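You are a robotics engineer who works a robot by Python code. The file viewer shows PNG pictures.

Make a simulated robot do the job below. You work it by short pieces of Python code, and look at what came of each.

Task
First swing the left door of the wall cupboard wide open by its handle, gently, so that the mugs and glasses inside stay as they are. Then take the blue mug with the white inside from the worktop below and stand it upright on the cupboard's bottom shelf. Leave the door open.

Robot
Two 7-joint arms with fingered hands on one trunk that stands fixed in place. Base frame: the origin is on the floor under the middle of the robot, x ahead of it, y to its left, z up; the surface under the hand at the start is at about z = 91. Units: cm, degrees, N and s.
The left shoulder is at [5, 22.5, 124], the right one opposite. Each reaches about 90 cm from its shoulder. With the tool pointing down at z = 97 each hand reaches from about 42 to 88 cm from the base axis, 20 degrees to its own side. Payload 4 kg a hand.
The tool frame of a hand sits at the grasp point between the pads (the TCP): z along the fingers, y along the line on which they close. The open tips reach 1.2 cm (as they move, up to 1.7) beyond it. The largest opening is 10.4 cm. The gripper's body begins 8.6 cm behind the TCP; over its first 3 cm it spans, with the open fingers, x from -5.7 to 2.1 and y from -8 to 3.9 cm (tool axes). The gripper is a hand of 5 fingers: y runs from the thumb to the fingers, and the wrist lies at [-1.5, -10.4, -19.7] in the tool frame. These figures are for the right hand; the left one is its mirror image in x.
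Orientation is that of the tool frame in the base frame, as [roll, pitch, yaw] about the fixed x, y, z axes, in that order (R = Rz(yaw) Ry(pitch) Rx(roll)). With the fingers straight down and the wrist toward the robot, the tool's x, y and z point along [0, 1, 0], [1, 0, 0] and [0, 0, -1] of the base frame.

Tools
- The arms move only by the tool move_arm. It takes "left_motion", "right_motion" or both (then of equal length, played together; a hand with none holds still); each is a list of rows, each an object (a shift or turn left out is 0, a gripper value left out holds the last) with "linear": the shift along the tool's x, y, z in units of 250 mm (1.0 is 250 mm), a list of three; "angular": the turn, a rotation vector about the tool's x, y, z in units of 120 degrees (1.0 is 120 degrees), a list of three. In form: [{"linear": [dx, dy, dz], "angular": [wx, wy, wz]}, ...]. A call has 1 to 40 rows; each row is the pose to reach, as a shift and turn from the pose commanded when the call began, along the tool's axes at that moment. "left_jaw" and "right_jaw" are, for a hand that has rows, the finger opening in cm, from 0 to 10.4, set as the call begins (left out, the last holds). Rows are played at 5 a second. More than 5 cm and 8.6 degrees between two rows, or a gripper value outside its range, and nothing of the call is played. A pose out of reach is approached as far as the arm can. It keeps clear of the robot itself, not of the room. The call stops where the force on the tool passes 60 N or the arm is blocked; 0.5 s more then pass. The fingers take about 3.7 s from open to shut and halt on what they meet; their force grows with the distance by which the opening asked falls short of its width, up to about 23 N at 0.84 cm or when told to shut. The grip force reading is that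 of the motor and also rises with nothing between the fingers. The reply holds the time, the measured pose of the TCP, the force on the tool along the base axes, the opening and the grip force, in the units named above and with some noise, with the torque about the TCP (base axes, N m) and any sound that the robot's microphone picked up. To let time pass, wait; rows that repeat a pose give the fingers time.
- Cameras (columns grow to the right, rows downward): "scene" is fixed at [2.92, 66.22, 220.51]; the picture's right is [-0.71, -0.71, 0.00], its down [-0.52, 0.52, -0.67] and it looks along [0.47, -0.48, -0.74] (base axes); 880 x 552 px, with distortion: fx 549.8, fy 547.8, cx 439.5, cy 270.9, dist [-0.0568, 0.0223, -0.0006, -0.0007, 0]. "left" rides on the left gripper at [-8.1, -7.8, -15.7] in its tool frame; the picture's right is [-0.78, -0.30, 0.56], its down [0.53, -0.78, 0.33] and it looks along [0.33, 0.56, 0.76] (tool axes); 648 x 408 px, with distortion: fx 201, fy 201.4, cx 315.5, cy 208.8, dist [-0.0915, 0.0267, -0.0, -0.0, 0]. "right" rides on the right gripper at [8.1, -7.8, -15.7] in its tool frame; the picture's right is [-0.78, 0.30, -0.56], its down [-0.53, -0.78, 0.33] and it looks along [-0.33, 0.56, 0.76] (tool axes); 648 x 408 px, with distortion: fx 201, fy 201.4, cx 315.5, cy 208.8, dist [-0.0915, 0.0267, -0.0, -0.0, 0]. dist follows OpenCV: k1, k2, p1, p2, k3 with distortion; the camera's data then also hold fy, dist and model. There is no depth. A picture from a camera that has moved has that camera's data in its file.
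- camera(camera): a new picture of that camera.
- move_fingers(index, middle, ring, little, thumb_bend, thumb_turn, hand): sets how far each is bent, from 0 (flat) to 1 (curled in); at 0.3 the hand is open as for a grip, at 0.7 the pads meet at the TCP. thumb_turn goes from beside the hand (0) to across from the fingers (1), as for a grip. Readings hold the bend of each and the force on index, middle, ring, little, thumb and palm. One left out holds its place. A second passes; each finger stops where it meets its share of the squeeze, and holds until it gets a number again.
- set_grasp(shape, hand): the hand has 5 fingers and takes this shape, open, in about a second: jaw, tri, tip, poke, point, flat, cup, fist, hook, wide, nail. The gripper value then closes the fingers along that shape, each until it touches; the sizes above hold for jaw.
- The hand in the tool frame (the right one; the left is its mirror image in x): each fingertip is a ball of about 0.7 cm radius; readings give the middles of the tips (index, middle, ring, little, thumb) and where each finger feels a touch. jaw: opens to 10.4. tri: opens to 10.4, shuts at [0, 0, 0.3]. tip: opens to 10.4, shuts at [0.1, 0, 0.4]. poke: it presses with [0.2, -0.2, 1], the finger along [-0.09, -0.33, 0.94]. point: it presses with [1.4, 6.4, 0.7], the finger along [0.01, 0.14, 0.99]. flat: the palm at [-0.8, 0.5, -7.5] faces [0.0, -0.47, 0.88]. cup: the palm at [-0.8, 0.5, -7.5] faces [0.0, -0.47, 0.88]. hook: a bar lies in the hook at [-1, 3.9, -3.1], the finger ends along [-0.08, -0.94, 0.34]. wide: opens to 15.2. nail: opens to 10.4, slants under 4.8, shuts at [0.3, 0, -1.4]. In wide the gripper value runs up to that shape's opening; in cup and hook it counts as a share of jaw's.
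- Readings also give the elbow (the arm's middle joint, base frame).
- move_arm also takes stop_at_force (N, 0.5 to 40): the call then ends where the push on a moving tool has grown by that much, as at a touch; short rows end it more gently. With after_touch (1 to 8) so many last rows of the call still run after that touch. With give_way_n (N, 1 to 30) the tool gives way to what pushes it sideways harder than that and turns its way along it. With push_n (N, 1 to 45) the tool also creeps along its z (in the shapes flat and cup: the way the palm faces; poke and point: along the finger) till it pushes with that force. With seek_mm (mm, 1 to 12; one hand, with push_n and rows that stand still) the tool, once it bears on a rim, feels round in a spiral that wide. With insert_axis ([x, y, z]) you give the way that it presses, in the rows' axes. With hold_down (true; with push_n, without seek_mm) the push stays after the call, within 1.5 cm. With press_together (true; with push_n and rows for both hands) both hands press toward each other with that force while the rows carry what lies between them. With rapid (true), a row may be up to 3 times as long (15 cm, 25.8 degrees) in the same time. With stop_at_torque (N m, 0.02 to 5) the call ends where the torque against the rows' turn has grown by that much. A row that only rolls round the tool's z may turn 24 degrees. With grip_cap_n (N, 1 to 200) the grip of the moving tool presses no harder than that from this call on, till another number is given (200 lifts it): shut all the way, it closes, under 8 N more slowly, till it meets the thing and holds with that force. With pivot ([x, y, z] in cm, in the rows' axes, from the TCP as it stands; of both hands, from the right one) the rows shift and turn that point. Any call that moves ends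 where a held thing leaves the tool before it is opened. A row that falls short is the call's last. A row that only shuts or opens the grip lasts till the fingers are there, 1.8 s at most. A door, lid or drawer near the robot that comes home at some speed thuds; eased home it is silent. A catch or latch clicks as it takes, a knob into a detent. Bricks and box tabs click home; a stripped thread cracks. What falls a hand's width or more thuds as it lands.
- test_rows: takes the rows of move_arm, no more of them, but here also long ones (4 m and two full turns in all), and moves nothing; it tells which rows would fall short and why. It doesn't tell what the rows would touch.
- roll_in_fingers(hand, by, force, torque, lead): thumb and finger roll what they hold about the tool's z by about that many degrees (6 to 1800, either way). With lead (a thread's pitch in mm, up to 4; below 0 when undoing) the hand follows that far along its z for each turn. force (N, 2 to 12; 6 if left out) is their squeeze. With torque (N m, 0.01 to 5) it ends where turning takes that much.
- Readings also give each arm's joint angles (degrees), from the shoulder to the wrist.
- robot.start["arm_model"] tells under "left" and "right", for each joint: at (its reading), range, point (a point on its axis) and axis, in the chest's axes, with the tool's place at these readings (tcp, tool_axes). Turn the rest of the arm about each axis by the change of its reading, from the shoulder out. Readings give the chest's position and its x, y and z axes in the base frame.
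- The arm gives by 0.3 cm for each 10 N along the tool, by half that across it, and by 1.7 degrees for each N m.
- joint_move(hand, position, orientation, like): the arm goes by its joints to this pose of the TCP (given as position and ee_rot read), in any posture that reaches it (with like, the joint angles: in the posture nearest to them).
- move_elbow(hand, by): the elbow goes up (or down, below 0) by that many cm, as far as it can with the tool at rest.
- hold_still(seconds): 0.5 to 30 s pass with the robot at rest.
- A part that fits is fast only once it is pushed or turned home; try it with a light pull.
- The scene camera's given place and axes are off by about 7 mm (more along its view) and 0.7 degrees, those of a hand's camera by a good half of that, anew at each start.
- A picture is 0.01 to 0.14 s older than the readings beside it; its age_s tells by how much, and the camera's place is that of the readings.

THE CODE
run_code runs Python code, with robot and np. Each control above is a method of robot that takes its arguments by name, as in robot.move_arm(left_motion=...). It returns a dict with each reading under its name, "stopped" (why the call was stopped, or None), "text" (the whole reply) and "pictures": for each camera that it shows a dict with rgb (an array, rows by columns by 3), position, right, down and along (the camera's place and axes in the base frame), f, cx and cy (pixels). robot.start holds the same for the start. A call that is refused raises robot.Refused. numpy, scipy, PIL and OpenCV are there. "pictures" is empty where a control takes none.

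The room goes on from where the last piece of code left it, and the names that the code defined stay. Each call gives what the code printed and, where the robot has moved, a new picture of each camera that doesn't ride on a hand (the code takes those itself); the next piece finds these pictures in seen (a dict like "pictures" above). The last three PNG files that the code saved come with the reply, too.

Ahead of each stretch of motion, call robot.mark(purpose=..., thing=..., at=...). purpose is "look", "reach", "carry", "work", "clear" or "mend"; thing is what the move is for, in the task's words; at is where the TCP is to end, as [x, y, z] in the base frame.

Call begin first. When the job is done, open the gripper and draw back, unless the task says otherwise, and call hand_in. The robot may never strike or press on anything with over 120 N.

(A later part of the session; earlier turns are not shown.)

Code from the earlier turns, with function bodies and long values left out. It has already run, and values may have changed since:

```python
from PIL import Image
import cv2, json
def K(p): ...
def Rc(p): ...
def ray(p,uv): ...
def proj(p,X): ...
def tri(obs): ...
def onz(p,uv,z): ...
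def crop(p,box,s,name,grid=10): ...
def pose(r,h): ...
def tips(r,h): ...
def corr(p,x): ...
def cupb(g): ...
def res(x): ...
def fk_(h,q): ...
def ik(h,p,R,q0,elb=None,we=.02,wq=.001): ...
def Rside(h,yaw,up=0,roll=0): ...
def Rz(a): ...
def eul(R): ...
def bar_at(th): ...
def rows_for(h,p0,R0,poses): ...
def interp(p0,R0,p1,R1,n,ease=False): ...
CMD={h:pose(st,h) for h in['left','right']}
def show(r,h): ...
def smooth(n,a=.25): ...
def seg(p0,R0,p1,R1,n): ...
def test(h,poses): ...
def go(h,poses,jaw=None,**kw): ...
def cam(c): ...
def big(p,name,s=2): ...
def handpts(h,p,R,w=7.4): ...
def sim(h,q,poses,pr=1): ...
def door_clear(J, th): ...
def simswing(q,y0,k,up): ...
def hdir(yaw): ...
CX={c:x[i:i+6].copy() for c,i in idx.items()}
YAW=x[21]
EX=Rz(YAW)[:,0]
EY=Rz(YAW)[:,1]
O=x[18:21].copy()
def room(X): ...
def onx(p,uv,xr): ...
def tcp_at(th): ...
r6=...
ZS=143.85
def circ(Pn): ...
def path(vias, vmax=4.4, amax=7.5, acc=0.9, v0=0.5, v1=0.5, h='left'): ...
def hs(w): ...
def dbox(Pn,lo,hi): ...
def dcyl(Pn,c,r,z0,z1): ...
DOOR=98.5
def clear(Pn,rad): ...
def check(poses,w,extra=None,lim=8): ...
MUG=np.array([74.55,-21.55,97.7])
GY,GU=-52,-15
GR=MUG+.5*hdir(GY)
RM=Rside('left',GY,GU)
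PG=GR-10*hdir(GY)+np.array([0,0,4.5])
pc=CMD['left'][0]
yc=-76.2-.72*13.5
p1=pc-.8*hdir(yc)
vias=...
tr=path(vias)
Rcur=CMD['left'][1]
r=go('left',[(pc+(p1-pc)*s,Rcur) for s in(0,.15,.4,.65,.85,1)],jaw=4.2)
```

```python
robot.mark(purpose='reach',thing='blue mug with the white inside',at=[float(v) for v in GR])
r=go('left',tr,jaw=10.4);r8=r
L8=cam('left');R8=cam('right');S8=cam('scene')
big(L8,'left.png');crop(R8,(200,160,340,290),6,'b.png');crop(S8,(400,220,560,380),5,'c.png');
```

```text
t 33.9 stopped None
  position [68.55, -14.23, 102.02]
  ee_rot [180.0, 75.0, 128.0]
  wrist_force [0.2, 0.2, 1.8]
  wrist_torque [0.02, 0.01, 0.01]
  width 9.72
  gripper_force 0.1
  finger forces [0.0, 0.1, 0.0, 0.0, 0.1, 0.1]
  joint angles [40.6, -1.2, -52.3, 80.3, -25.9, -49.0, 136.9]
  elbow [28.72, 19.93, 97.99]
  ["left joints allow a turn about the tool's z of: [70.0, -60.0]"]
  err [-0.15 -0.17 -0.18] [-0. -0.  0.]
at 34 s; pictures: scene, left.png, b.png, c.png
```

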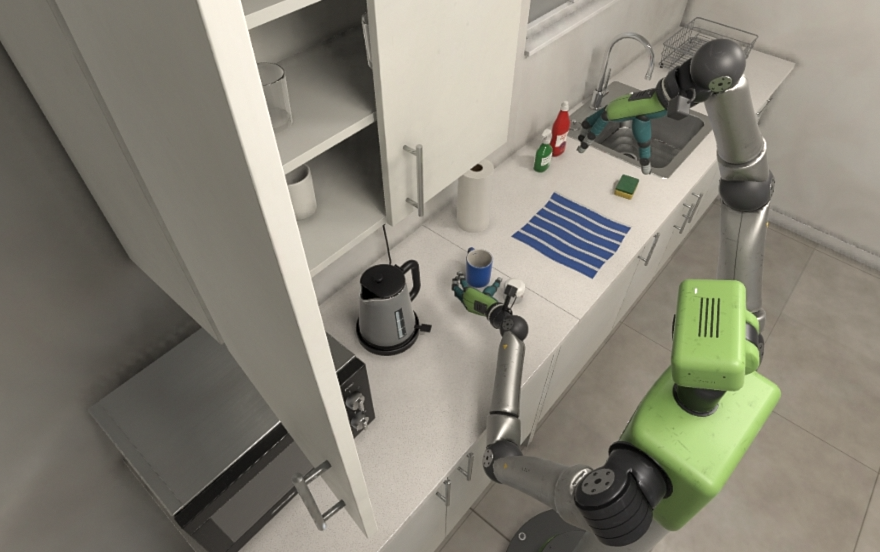

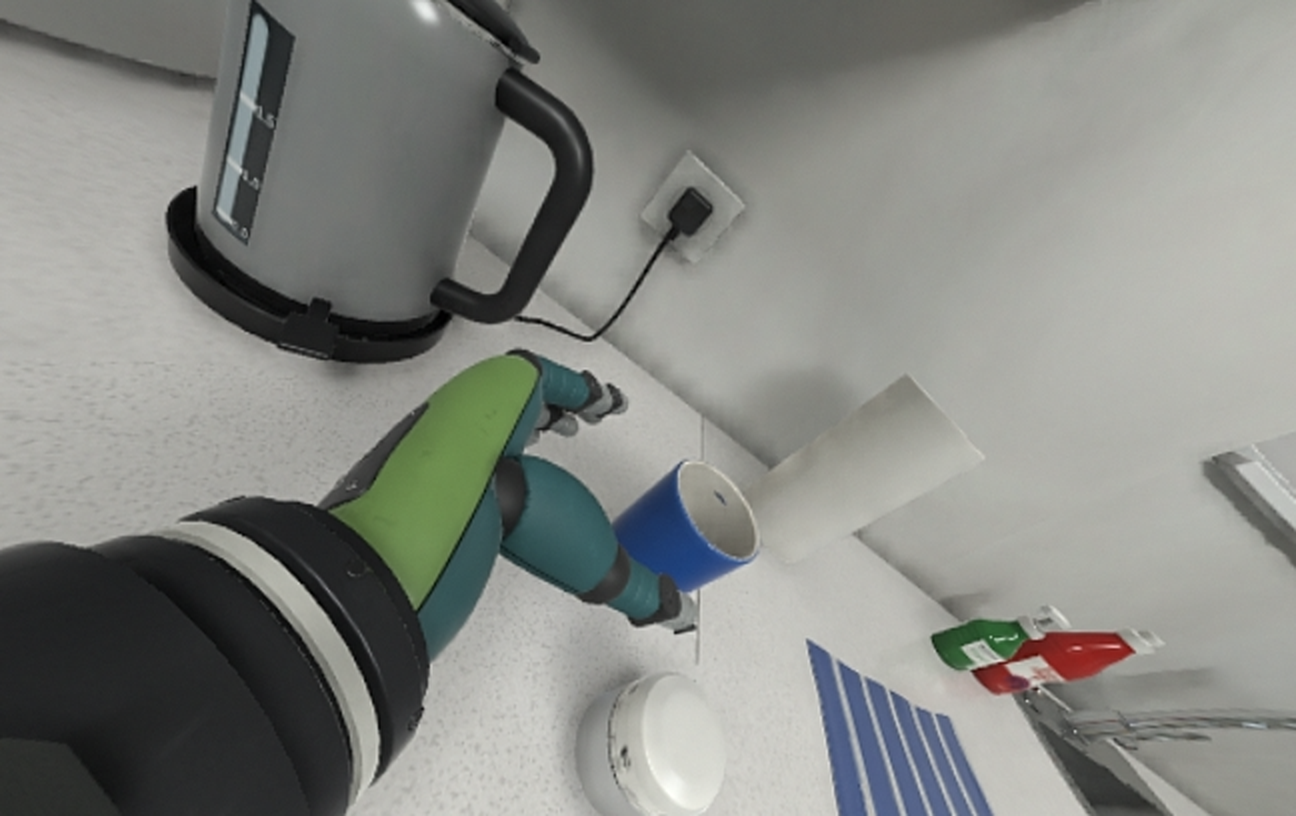

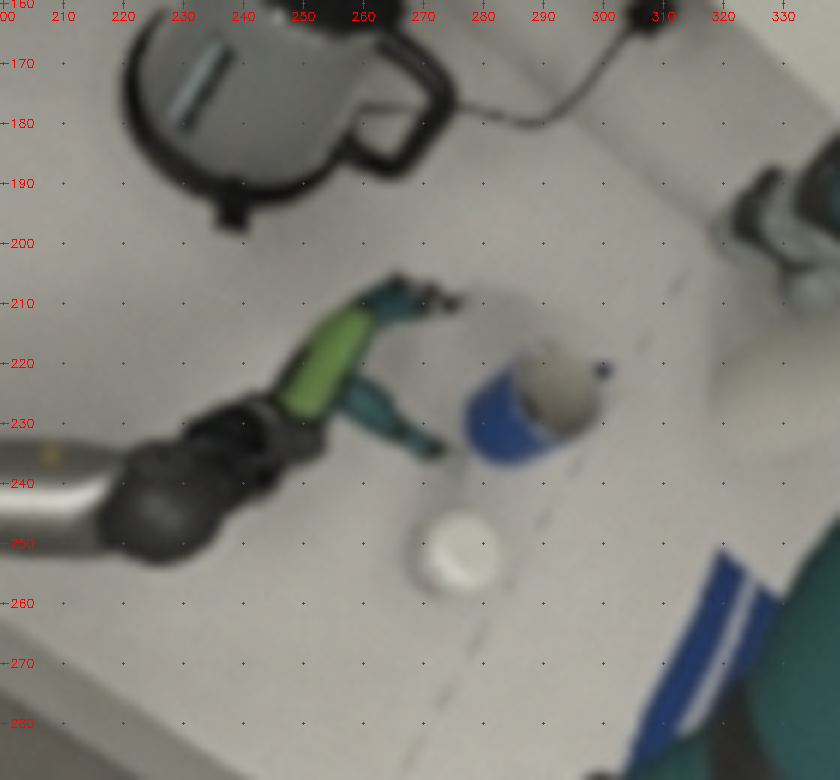

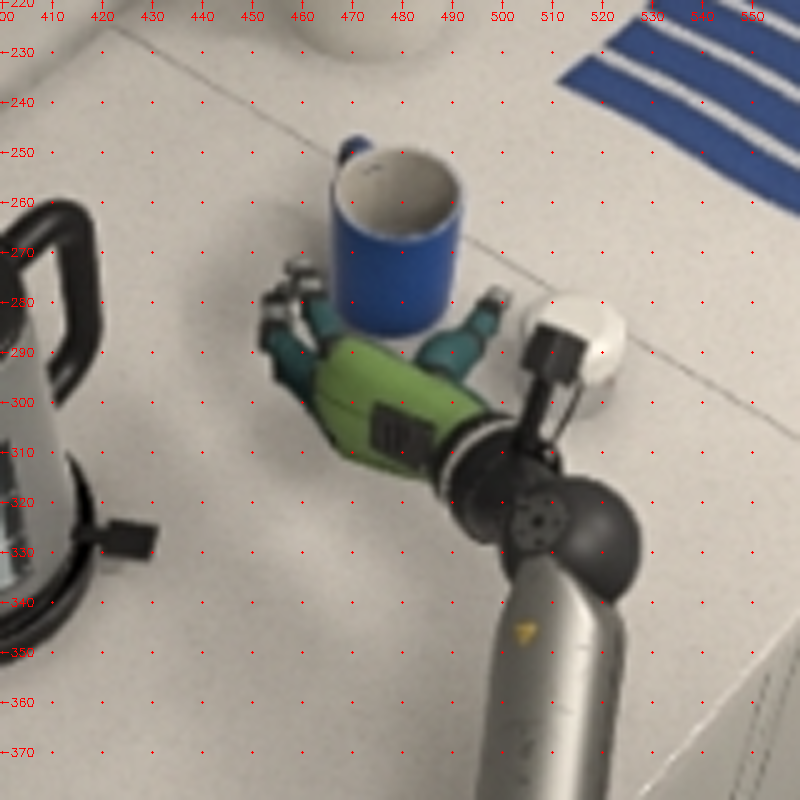

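```python
print(r8['left_fingertips'],r8['left_bend'])
L8c=corr(L8,CX['left'])
def overlay(p,pc_,curves,box,s,name,grid=10):
    a=crop(p,box,s,name,grid)
    for C in curves:
        for u,v in proj(pc_,C): cv2.circle(a,(int((u-box[0]+.5)*s),int((v-box[1]+.5)*s)),2,(0,255,0),-1)
    Image.fromarray(a).save(name);return a
def ring(c,r,z,n=24): t=np.linspace(0,2*np.pi,n,endpoint=False);return np.c_[c[0]+r*np.cos(t),c[1]+r*np.sin(t),np.full(n,z)]
overlay(L8,L8c,[ring(MUG,3.85,100.5),ring(MUG,3.7,91.2)],(290,215,400,325),10,'a.png')
overlay(L8,L8c,[ring((62.2,-24),3.1,91.2),ring((62.2,-24),3.0,96.3)],(270,320,390,408),7,'b.png');
t8=tips(r8,'left');print(proj(corr(S8,CX['scene']),t8),proj(corr(R8,CX['right']),t8))
```

```text
[[-0.62, 5.49, 0.41], [1.09, 5.95, 0.45], [2.76, 5.98, 0.02], [4.34, 5.62, -1.82], [0.01, -6.04, 0.04]] [0.32, 0.3, 0.3, 0.31, 0.34, 0.97]
[[458.26 273.55]
 [456.35 278.27]
 [455.8  283.87]
 [456.16 292.1 ]
 [498.45 279.94]] [[276.64 209.82]
 [274.25 209.97]
 [271.13 210.78]
 [265.56 211.69]
 [275.37 236.15]]
at 34 s; pictures: a.png, b.png
```

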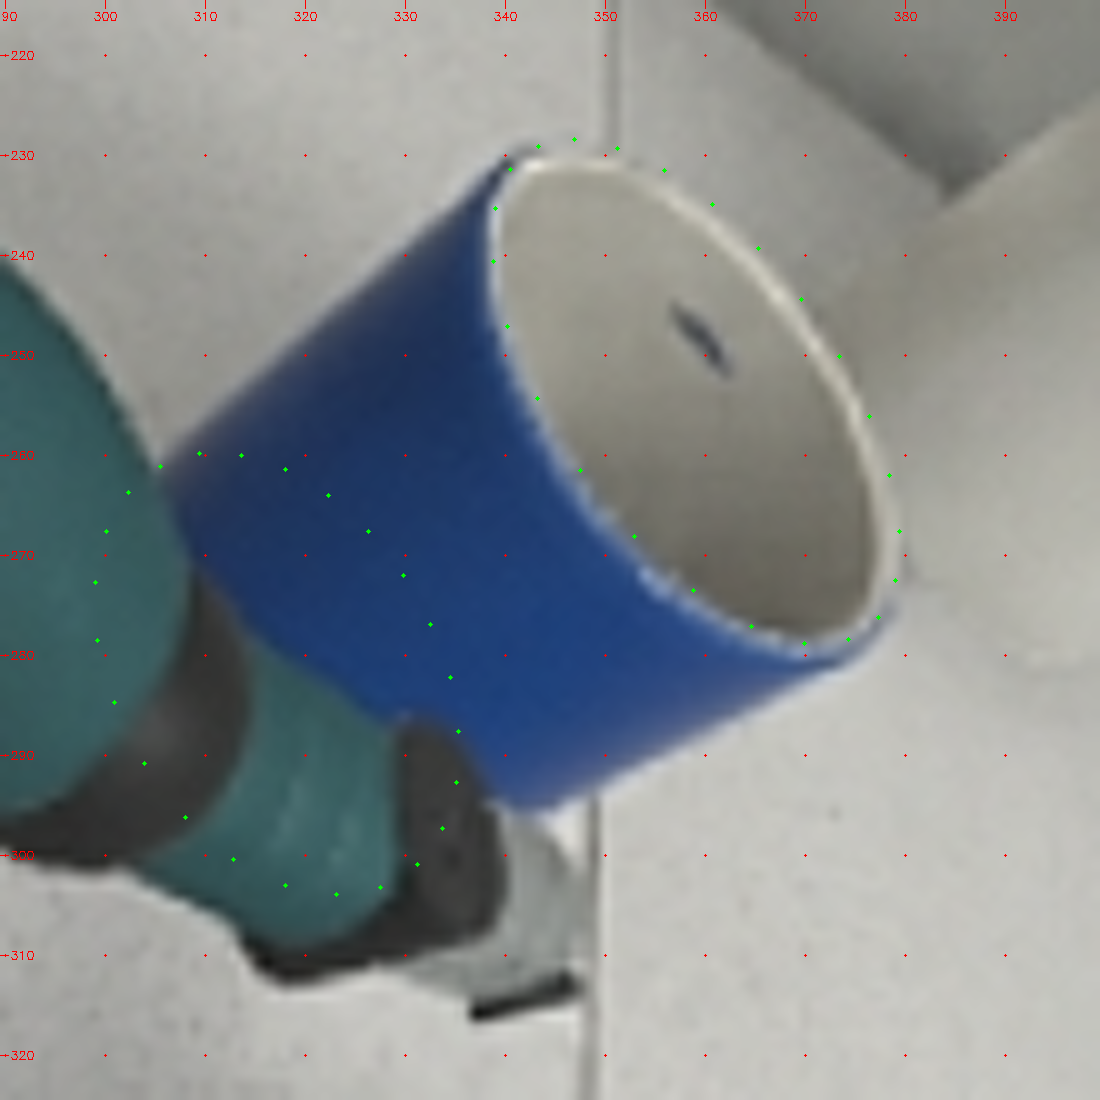

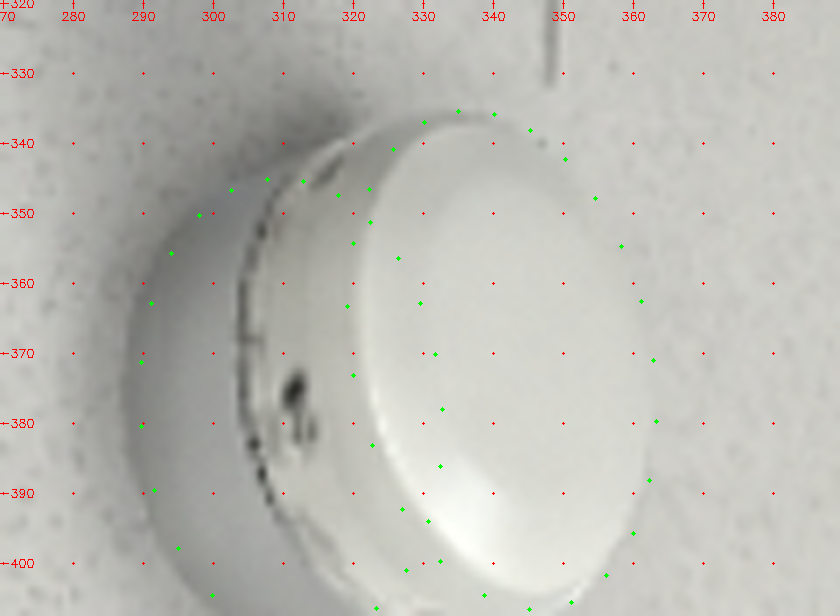

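```python
CMD['left']=(pose(r8,'left')[0],RM)
MUG=np.array([74.5,-21.6,97.6]);GR=MUG+.6*hdir(GY)+.05*hdir(GY+90)
ap=seg(*CMD['left'],GR,RM,9);check(ap,10.4)
r=go('left',ap,jaw=10.4);r9=r
L9=cam('left');L9c=corr(L9,CX['left']);R9=cam('right');S9=cam('scene')
overlay(L9,L9c,[ring(MUG,3.9,100.4)],(230,150,420,340),5,'a.png');crop(R9,(230,190,320,270),9,'b.png');crop(S9,(440,230,540,330),8,'c.png');
print(r['left_fingertips'])
```

```text
{'top': (1.7, 8), 'kettle': (6.8, 0), 'timer': (2.3, 6)}
t 38.3 stopped None
  position [74.84, -21.89, 97.62]
  ee_rot [180.0, 75.0, 128.0]
  wrist_force [0.5, 0.1, 1.1]
  wrist_torque [0.0, -0.04, -0.04]
  width 9.72
  gripper_force 0.0
  finger forces [0.1, 0.0, 0.0, 0.0, 0.1, 0.0]
  joint angles [59.3, -14.1, -74.6, 41.0, -27.9, -39.2, 169.6]
  elbow [34.1, 12.13, 107.04]
  ["left joints allow a turn about the tool's z of: [10.0, -60.0]"]
  err [-0.07  0.15  0.02] [-0. -0.  0.]
[[-0.55, 5.59, 0.47], [1.09, 5.95, 0.45], [2.76, 5.98, 0.02], [4.34, 5.62, -1.82], [0.01, -6.04, 0.04]]
at 39 s; pictures: scene, a.png, b.png, c.png
```

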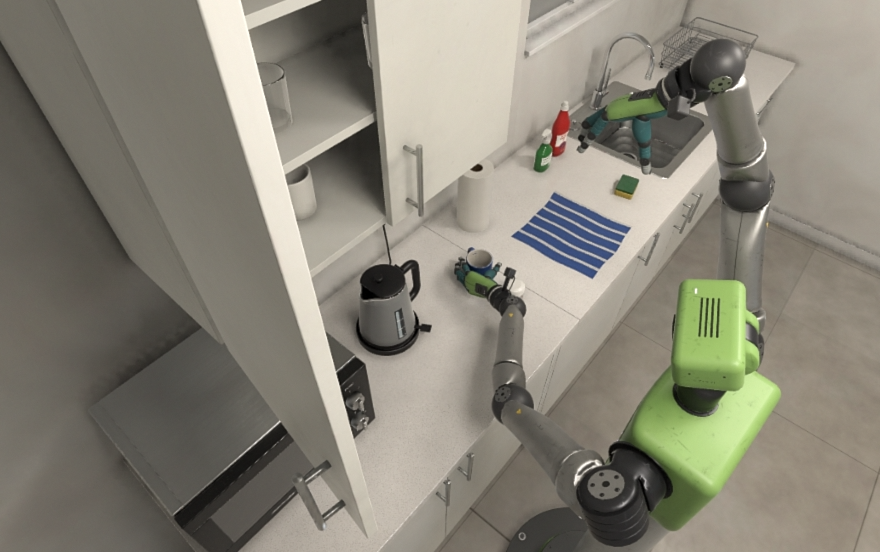

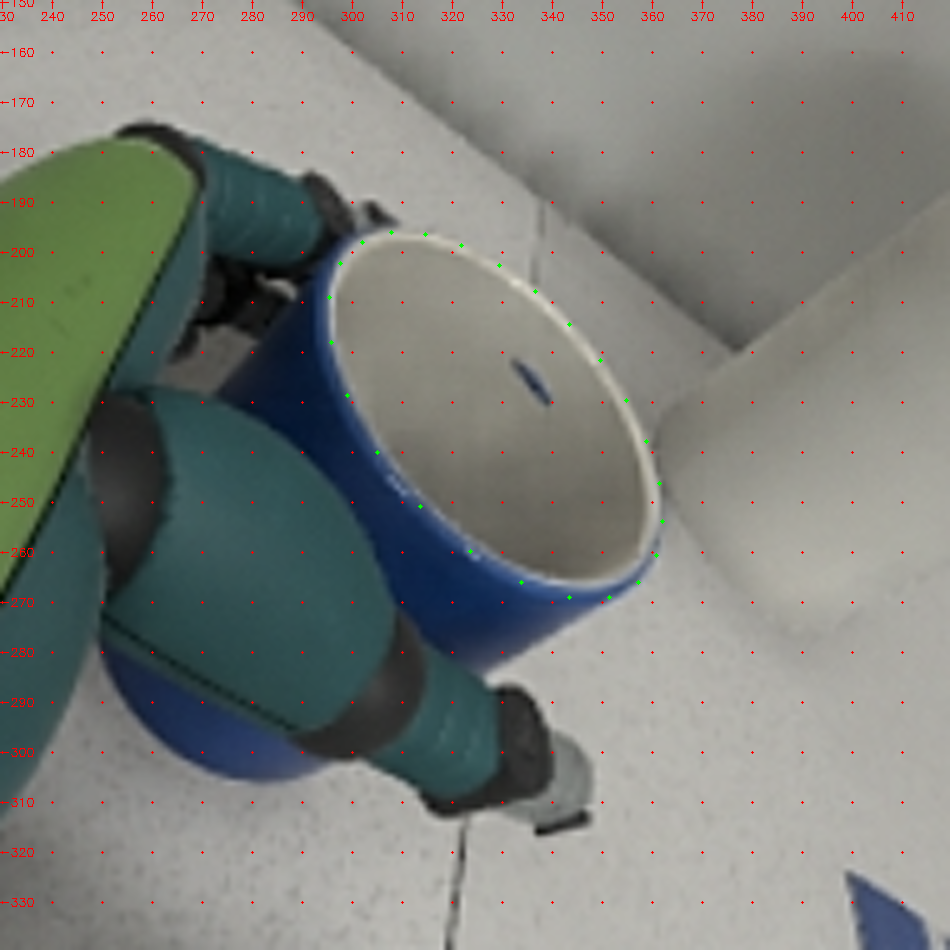

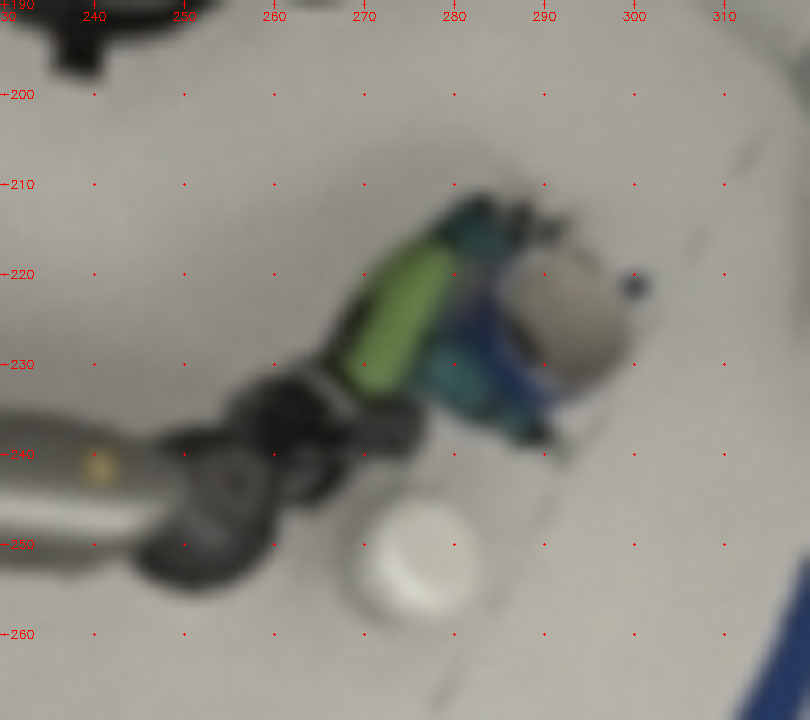

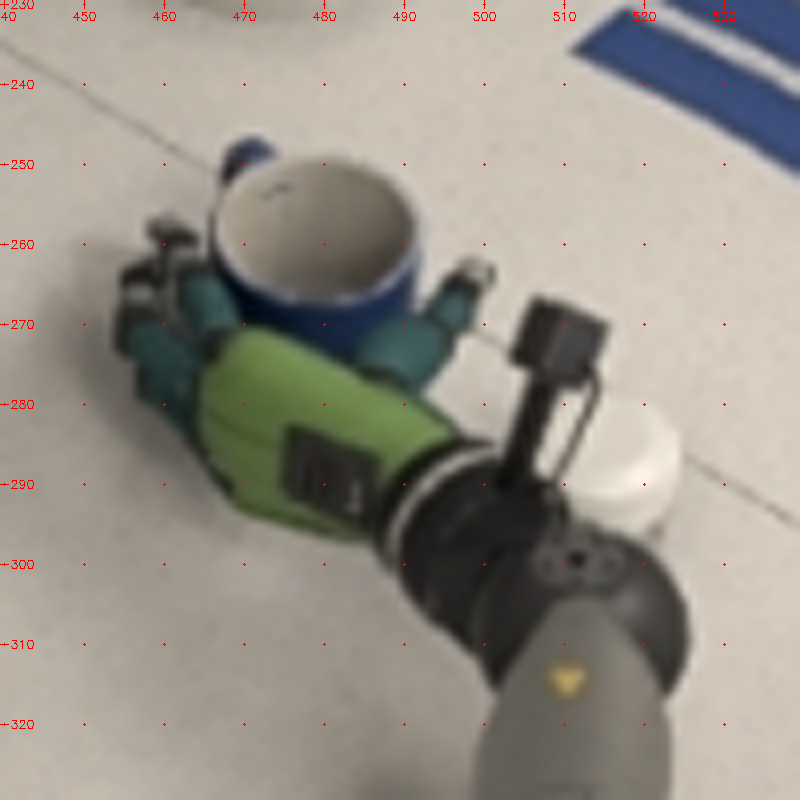

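```python
r=go('left',[CMD['left']]*6,jaw=0,grip_cap_n=20);r10=r
print(r.get('left_touch'),r['left_fingertips'],r.get('left_mean force'))
L10=cam('left');L10c=corr(L10,CX['left']);S10=cam('scene')
overlay(L10,L10c,[ring(MUG,3.9,100.4),ring(MUG,3.75,91.2)],(230,150,420,340),5,'a.png');crop(S10,(440,230,540,330),8,'c.png');
```

```text
t 43.2 stopped None
  position [74.86, -21.86, 97.64]
  ee_rot [180.0, 75.0, 128.0]
  wrist_force [-1.4, 0.0, 0.7]
  wrist_torque [0.03, -0.04, -0.02]
  width 7.82
  gripper_force 20.8
  finger forces [10.8, 7.0, 1.2, 0.1, 19.5, 0.0]
  joint angles [59.3, -14.1, -74.5, 41.0, -27.9, -39.2, 169.5]
  elbow [34.01, 11.84, 107.0]
  ["left joints allow a turn about the tool's z of: [10.0, -60.0]"]
  err [-0.05  0.18  0.04] [-0. -0.  0.]
[[-0.8, 3.79, -2.16], [1.04, 3.87, 0.3], [2.75, 3.81, 0.11], None, [0.02, -3.79, 0.07]] [[-0.59, 5.02, 0.52], [1.0, 4.27, 0.41], [2.82, 4.45, -0.01], [4.23, 4.41, -1.3], [0.01, -4.36, 0.31]] [-0.04, 0.03, 0.06]
at 43 s; pictures: scene, a.png, c.png
```

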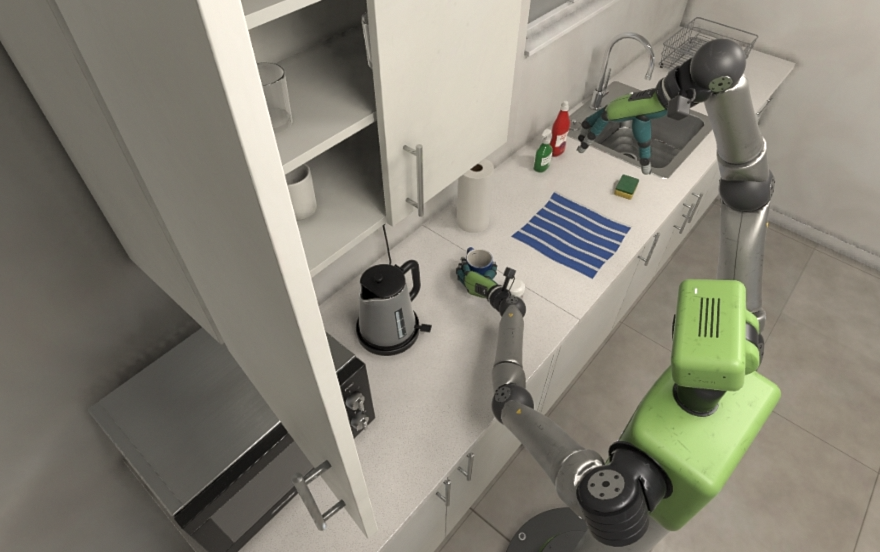

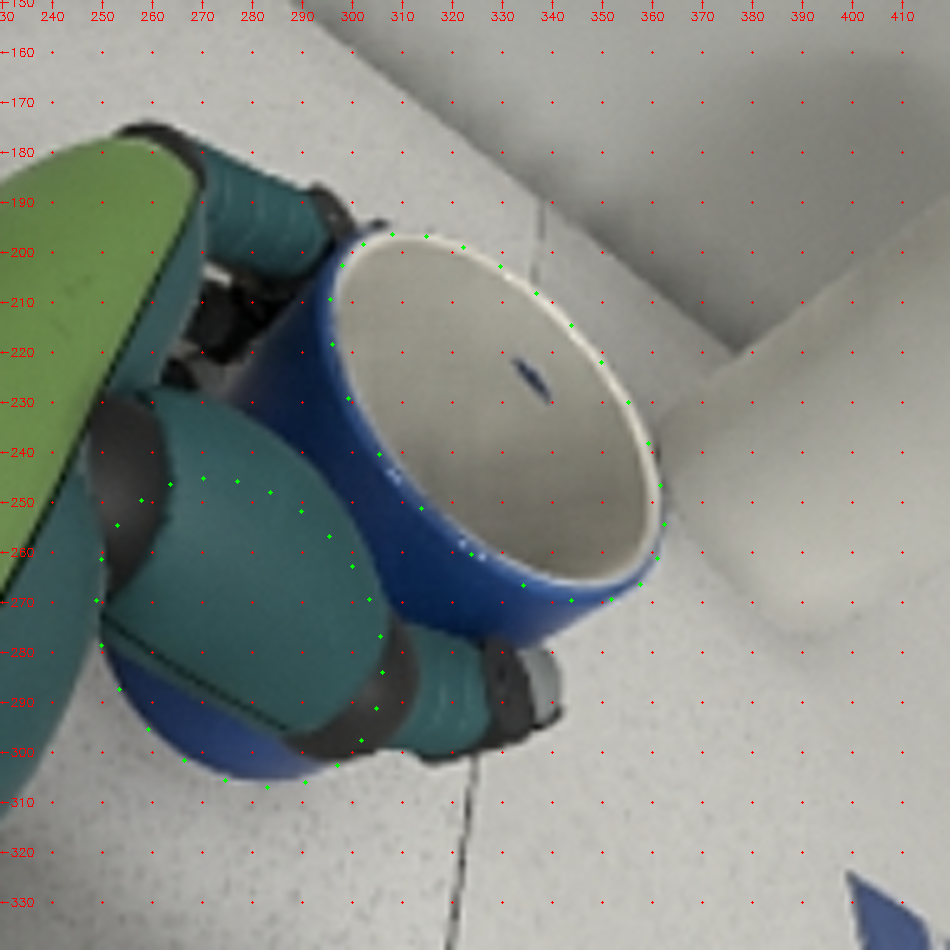

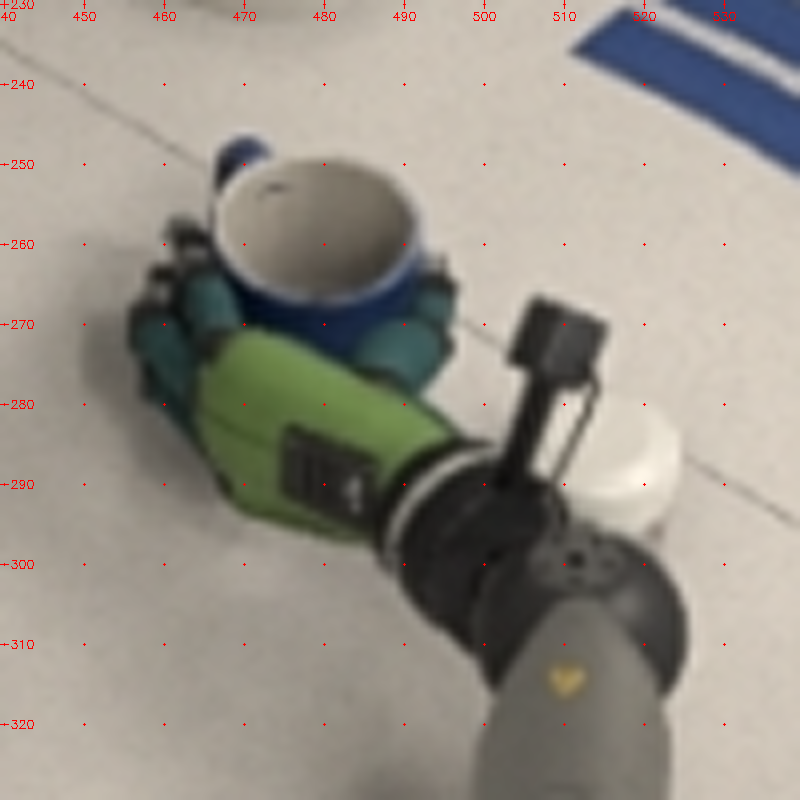

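```python
pg,Rg=pose(r10,'left');CMD['left']=(pg,RM)
MC=np.array([74.55,-21.55,91.0])
def tool(X): return (np.atleast_2d(X)-pg)@RM
hd=hdir(-24)
mugpts=np.vstack([np.c_[tool(np.vstack([ring(MC,3.87,z,16) for z in(91,95.7,100.4)])),np.zeros(48)],np.c_[tool([MC+hd*6.5+[0,0,z] for z in(3,5,7.5)]+[MC+hd*5+[0,0,z] for z in(2,8)]),np.full(5,.7)]])
def base(xr,yr,z): p=O+xr*EX+yr*EY;p[2]=z;return p
ZP=ZS+pg[2]-91
vias=[[*pg,GY,GU],[74,-21,103.5,GY,GU],[67,-11,117,-47,GU],[58.5,8,132,-33,GU],[56,27,146.5,-15,GU]]
ca=path(vias,vmax=4.0,acc=.5,v0=.3);print(len(ca))
check(ca[3:],8,lim=12);check(ca[3:],8,mugpts,lim=12)
rest=path([vias[-1],[*base(-7,16.5,ZP+2),-10,GU],[*base(8.5,17,ZP+1.5),-10,GU]])
print(test('left',ca+rest))
q=np.array(r10['left_joint angles'])
for i,(p,R) in enumerate(ca+rest):
    q,e=ik('left',p,R,q,wq=.01)
    if i%3==0: J=fk_('left',q)[2];print(i,p,q.round(0),round(e,2),J[3].round(0),round(door_clear(J,DOOR),1))
```

```text
26
{'rdoor': (8.9, 14), 'rbar': (9.3, 16), 'shelf': (9.5, 16), 'top': (6.5, 0), 'kettle': (7.6, 5), 'timer': (6.3, 0)}
{'rdoor': (5.2, 15), 'rbar': (6.1, 15), 'shelf': (6.2, 22), 'top': (4.8, 0), 'kettle': (9.1, 8), 'timer': (4.9, 1)}
every row is in reach
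left fingertips at the last pose, as now bent (base frame): [[76.7, 37.7, 152.5], [75.9, 37.2, 150.9], [75.1, 37.4, 149.4], [73.5, 37.7, 148.3], [74.6, 28.7, 152.0]]
0 [ 74.81 -21.83  98.16] [ 59. -14. -74.  42. -27. -40. 168.] 0.0 [ 34.  12. 107.] 44.5
3 [ 74.22 -21.24 102.42] [ 61. -10. -73.  52. -20. -45. 161.] 0.0 [ 35.  15. 108.] 44.5
6 [ 71.51 -17.84 109.63] [ 64.  -1. -71.  73. -11. -58. 152.] 0.0 [ 37.  20. 109.] 43.9
9 [ 66.85 -10.73 117.28] [ 66.   9. -66.  96.  -4. -74. 146.] 0.0 [ 37.  26. 110.] 41.9
12 [ 62.44  -2.62 124.22] [ 69.  18. -60. 112.   2. -89. 142.] 0.0 [ 37.  31. 113.] 39.0
15 [ 58.91   6.27 130.68] [  73.   25.  -52.  122.   10. -102.  138.] 0.0 [ 36.  36. 116.] 33.8
18 [ 57.11  15.3  137.63] [  80.   32.  -43.  124.   18. -110.  133.] 0.0 [ 35.  40. 120.] 28.2
21 [ 56.19  22.5  143.11] [  86.   37.  -38.  120.   22. -113.  128.] 0.0 [ 34.  43. 123.] 23.7
24 [ 56.    26.43 146.07] [  89.   39.  -36.  117.   22. -114.  125.] 0.0 [ 33.  44. 125.] 21.5
27 [ 56.55  28.34 148.53] [  93.   39.  -36.  112.   22. -114.  123.] 0.0 [ 33.  44. 127.] 20.3
30 [ 62.99  32.17 152.47] [  97.   37.  -39.   95.   18. -104.  118.] 0.0 [ 33.  42. 129.] 19.4
33 [ 72.49  33.02 152.15] [ 99.  30. -43.  75.  14. -89. 117.] 0.0 [ 35.  39. 130.] 21.5
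at 43 s; pictures: scene
```

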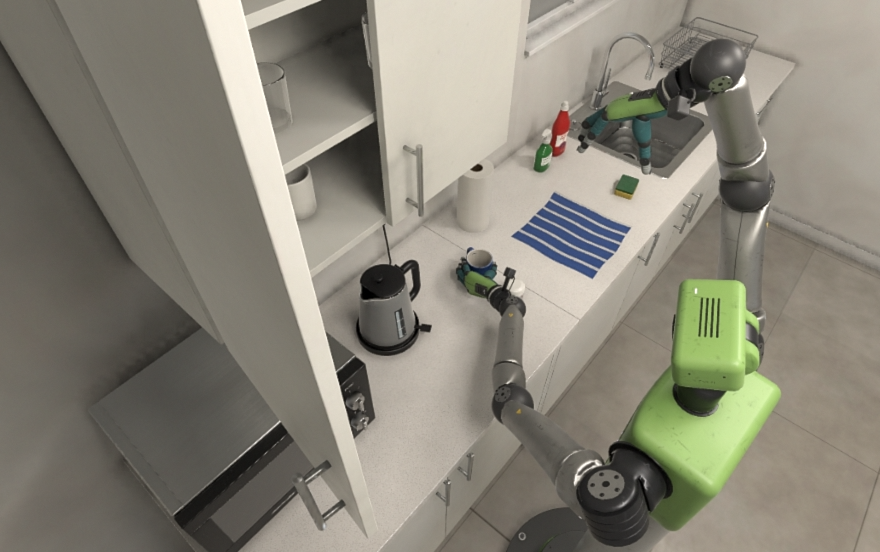

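```python
vias=[[*pg,GY,GU],[74,-21,103.5,GY,GU],[67,-11,117,-48,GU],[58.5,8,132,-36,GU],[56,27,146.5,-22,GU]]
ca=path(vias,vmax=4.0,acc=.5,v0=.3)
check(ca[3:],8,mugpts,lim=12)
tx=test('left',ca);print(tx)
if tx.startswith('every'):
    robot.mark(purpose='carry',thing='blue mug with the white inside',at=[float(v) for v in base(8.5,17,ZP)])
    r=go('left',ca);r11=r
    print(r.get('left_touch'),r['left_fingertips'])
    L11=cam('left');L11c=corr(L11,CX['left']);S11=cam('scene');R11=cam('right')
    big(L11,'left.png');big(R11,'right.png')
    pm,Rm=pose(r,'left')
    overlay(L11,L11c,[pm+tool(ring(MUG,3.9,100.4))@Rm.T,pm+tool(ring(MUG,3.75,91.2))@Rm.T],(230,120,450,320),5,'a.png')
```

```text
{'rdoor': (5.3, 16), 'rbar': (6.1, 15), 'shelf': (6.1, 22), 'top': (4.8, 0), 'kettle': (9.2, 8), 'timer': (4.9, 1)}
every row is in reach
left fingertips at the last pose, as now bent (base frame): [[58.6, 31.3, 147.0], [57.8, 30.8, 145.4], [57.0, 31.2, 143.9], [55.5, 31.9, 142.9], [54.7, 22.8, 146.5]]
t 48.9 stopped None
  position [55.95, 26.91, 146.67]
  ee_rot [-179.8, 75.1, 158.2]
  wrist_force [-0.4, 1.0, -3.4]
  wrist_torque [0.01, 0.0, -0.01]
  width 7.79
  gripper_force 20.0
  finger forces [11.3, 6.3, 0.9, 0.0, 19.2, 0.1]
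  joint angles [94.6, 48.7, -42.6, 116.6, 35.8, -103.7, 130.2]
  elbow [29.05, 47.87, 127.35]
  ["left joints allow a turn about the tool's z of: [100.0, -50.0]"]
  err [-0.05 -0.09  0.17] [-0.09 -0.07  0.01]
[[-0.79, 3.85, -1.96], [1.16, 3.92, 0.13], [2.83, 3.75, 0.08], None, [-0.01, -3.72, 0.09]] [[-0.61, 4.97, 0.54], [1.0, 4.27, 0.41], [2.82, 4.45, -0.01], [4.27, 4.54, -1.22], [-0.08, -4.11, 0.33]]
at 49 s; pictures: scene, left.png, right.png, a.png
```

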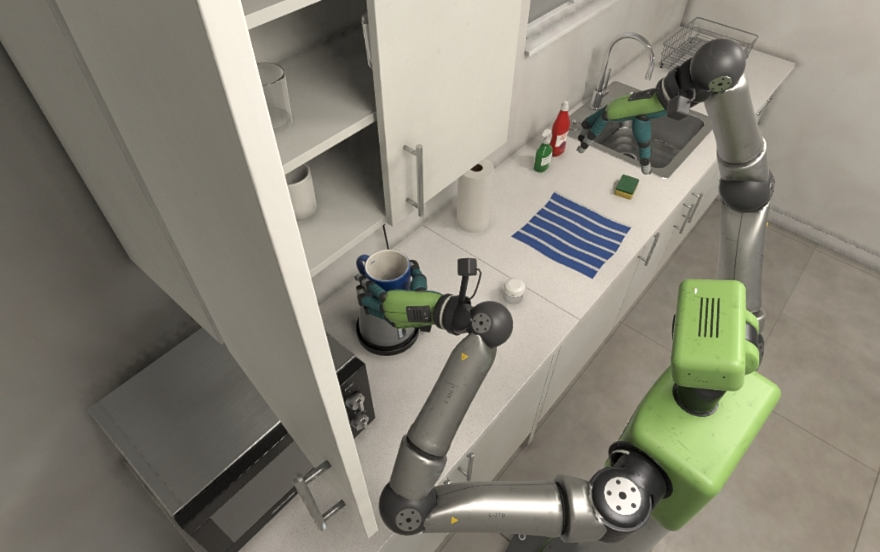

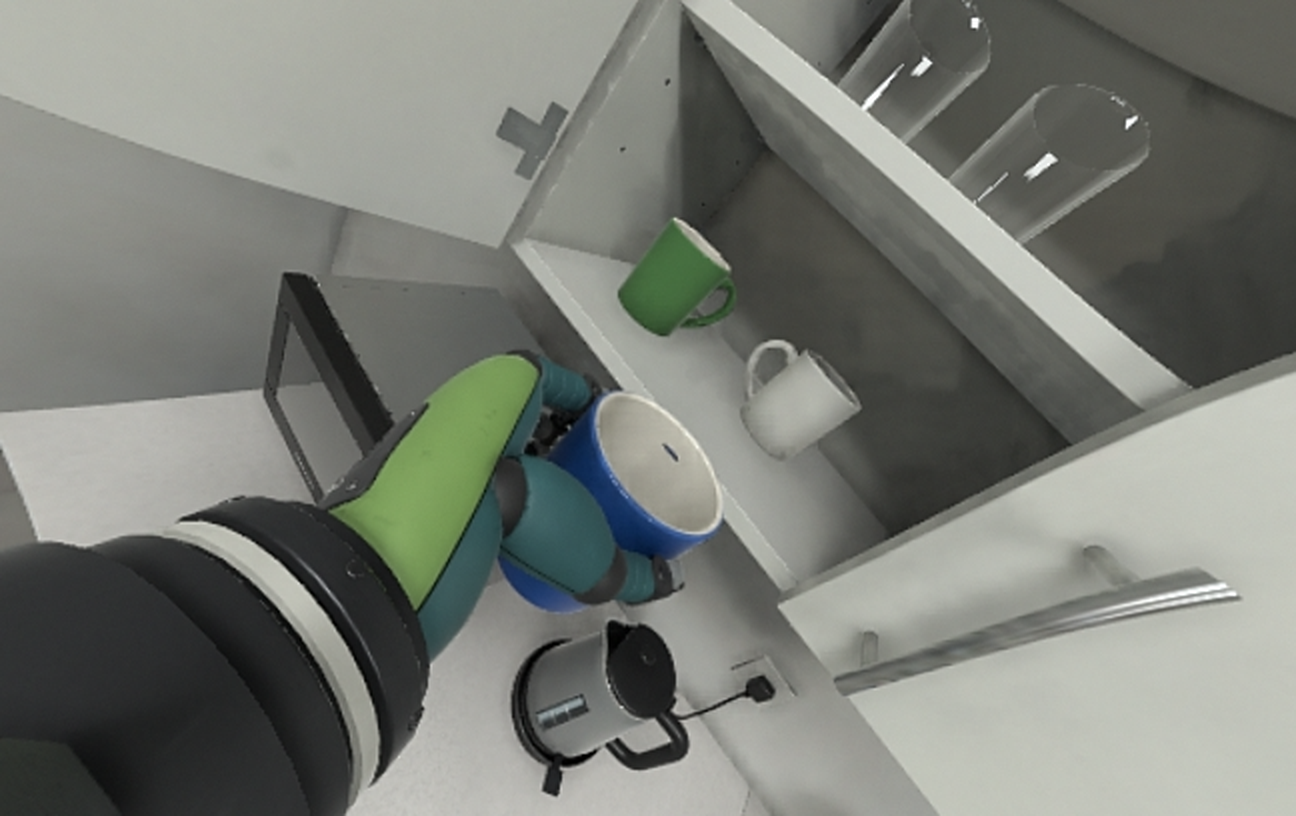

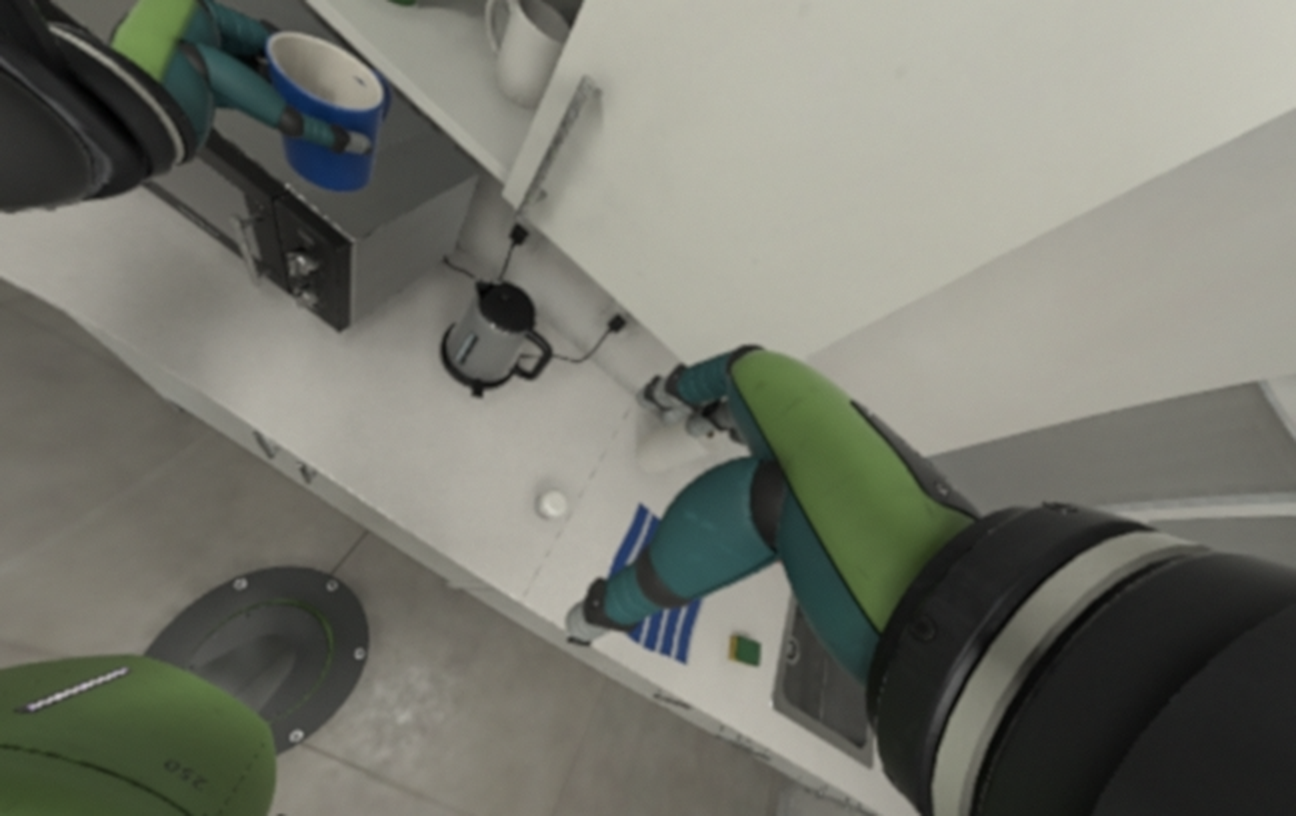

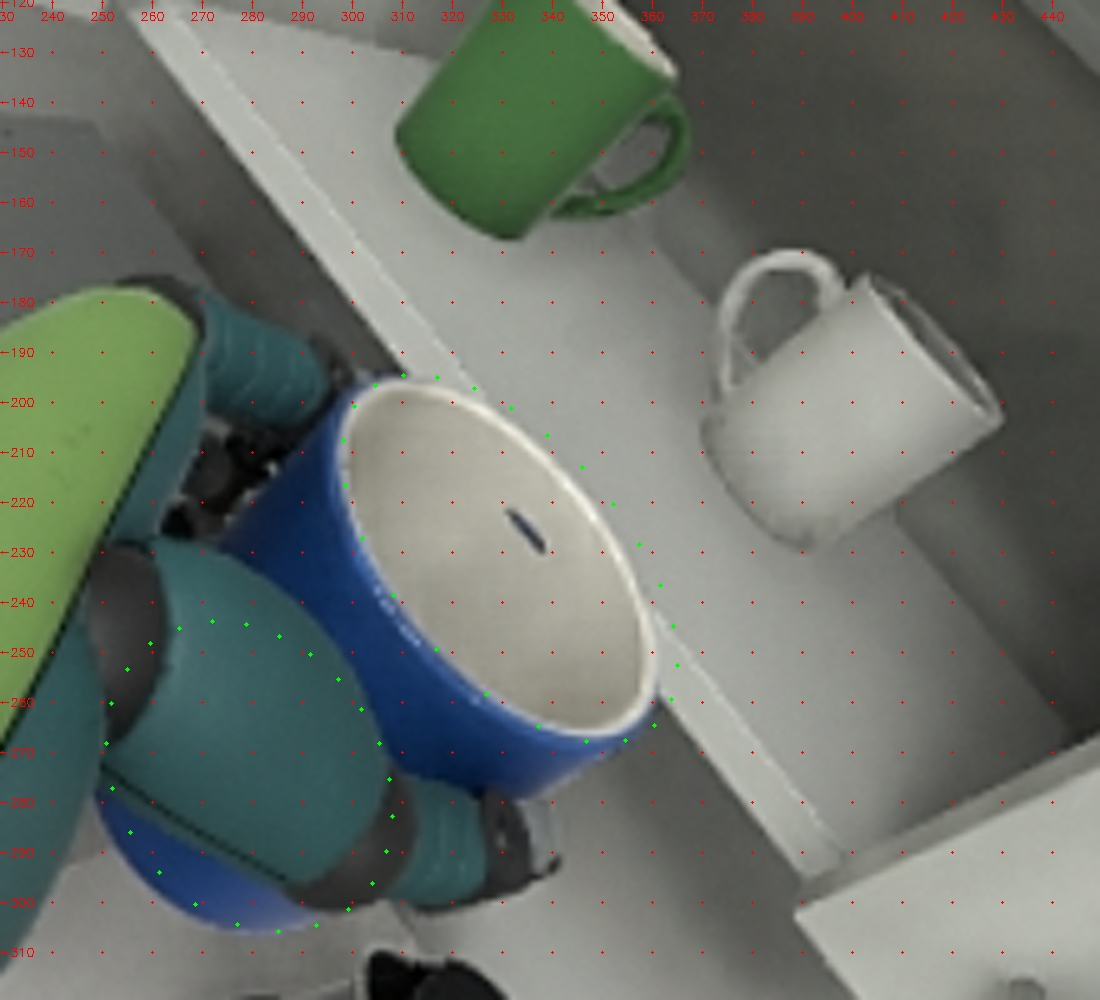

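```python
R11c=corr(R11,CX['right']);S11c=corr(S11,CX['scene'])
print('gapbot pred',proj(L11c,O),'seen 388.5,302.5')
for uv in[(264,122),(300,165),(323,193),(362,244),(398,291)]: print('edge top',room(onx(L11c,uv,2.0)),room(onz(L11c,uv,ZS)))
gb=[room(onz(L11c,uv,ZS+.2)) for uv in[(308.5,146),(310.5,152),(316,159),(323,164.5),(331,167.7)]];print(np.array(gb),circ(gb))
wb=[room(onz(L11c,uv,ZS+.2)) for uv in[(369.7,207),(372,214),(377,221),(384,227),(391,229)]];print(np.array(wb),circ(wb))
print('white handle',room(tri([(L11c,(382,171.5)),(R11c,(243,8))])[0]),tri([(L11c,(382,171.5)),(R11c,(243,8))])[1])
def rr(c,r_,z): return ring(base(c[0],c[1],0),r_,z)
def hcurve(c,ang,r_):
    t=np.linspace(-np.pi/2,np.pi/2,9);return np.array([base(c[0],c[1],ZS+5.2+3.2*np.sin(a))+hdir(ang+YAW)*(r_+3.2*np.cos(a)) for a in t])
Wc,Gc=(16.9,9.8),(13,28.2)
cur=[rr(Wc,3.9,ZS+.3),rr(Wc,3.9,ZS+9.5),rr(Gc,3.9,ZS+.3),rr(Gc,4,ZS+9.5),hcurve(Wc,85,3.9),hcurve(Gc,-55,3.9)]
overlay(L11,L11c,cur,(295,95,445,245),7,'a.png')
overlay(R11,R11c,cur,(170,0,310,80),7,'b.png')
overlay(S11,S11c,cur[:2],(260,150,340,230),8,'c.png');
```

```text
gapbot pred [[388.48 301.02]] seen 388.5,302.5
edge top [  2.    37.28 143.52] [  1.37  36.71 143.85]
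edge top [  2.    25.7  143.76] [  1.82  25.61 143.85]
edge top [  2.    19.19 143.85] [  1.99  19.19 143.85]
edge top [  2.     8.81 143.64] [  1.59   8.84 143.85]
edge top [  2.    -0.07 143.51] [  1.35   0.18 143.85]
[[  9.97  30.93 144.05]
 [  8.69  29.04 144.05]
 [  8.55  27.03 144.05]
 [  9.53  25.5  144.05]
 [ 11.84  24.56 144.05]] (array([11.94, 28.02]), np.float64(3.47962790647208))
[[ 14.53  13.12 144.05]
 [ 12.9   11.65 144.05]
 [ 12.55   9.93 144.05]
 [ 13.47   8.09 144.05]
 [ 16.03   6.69 144.05]] (array([15.99, 10.13]), np.float64(3.3810355979452065))
white handle [ 14.81  16.51 150.04] [0.9 0.9]
at 49 s; pictures: a.png, b.png, c.png
```

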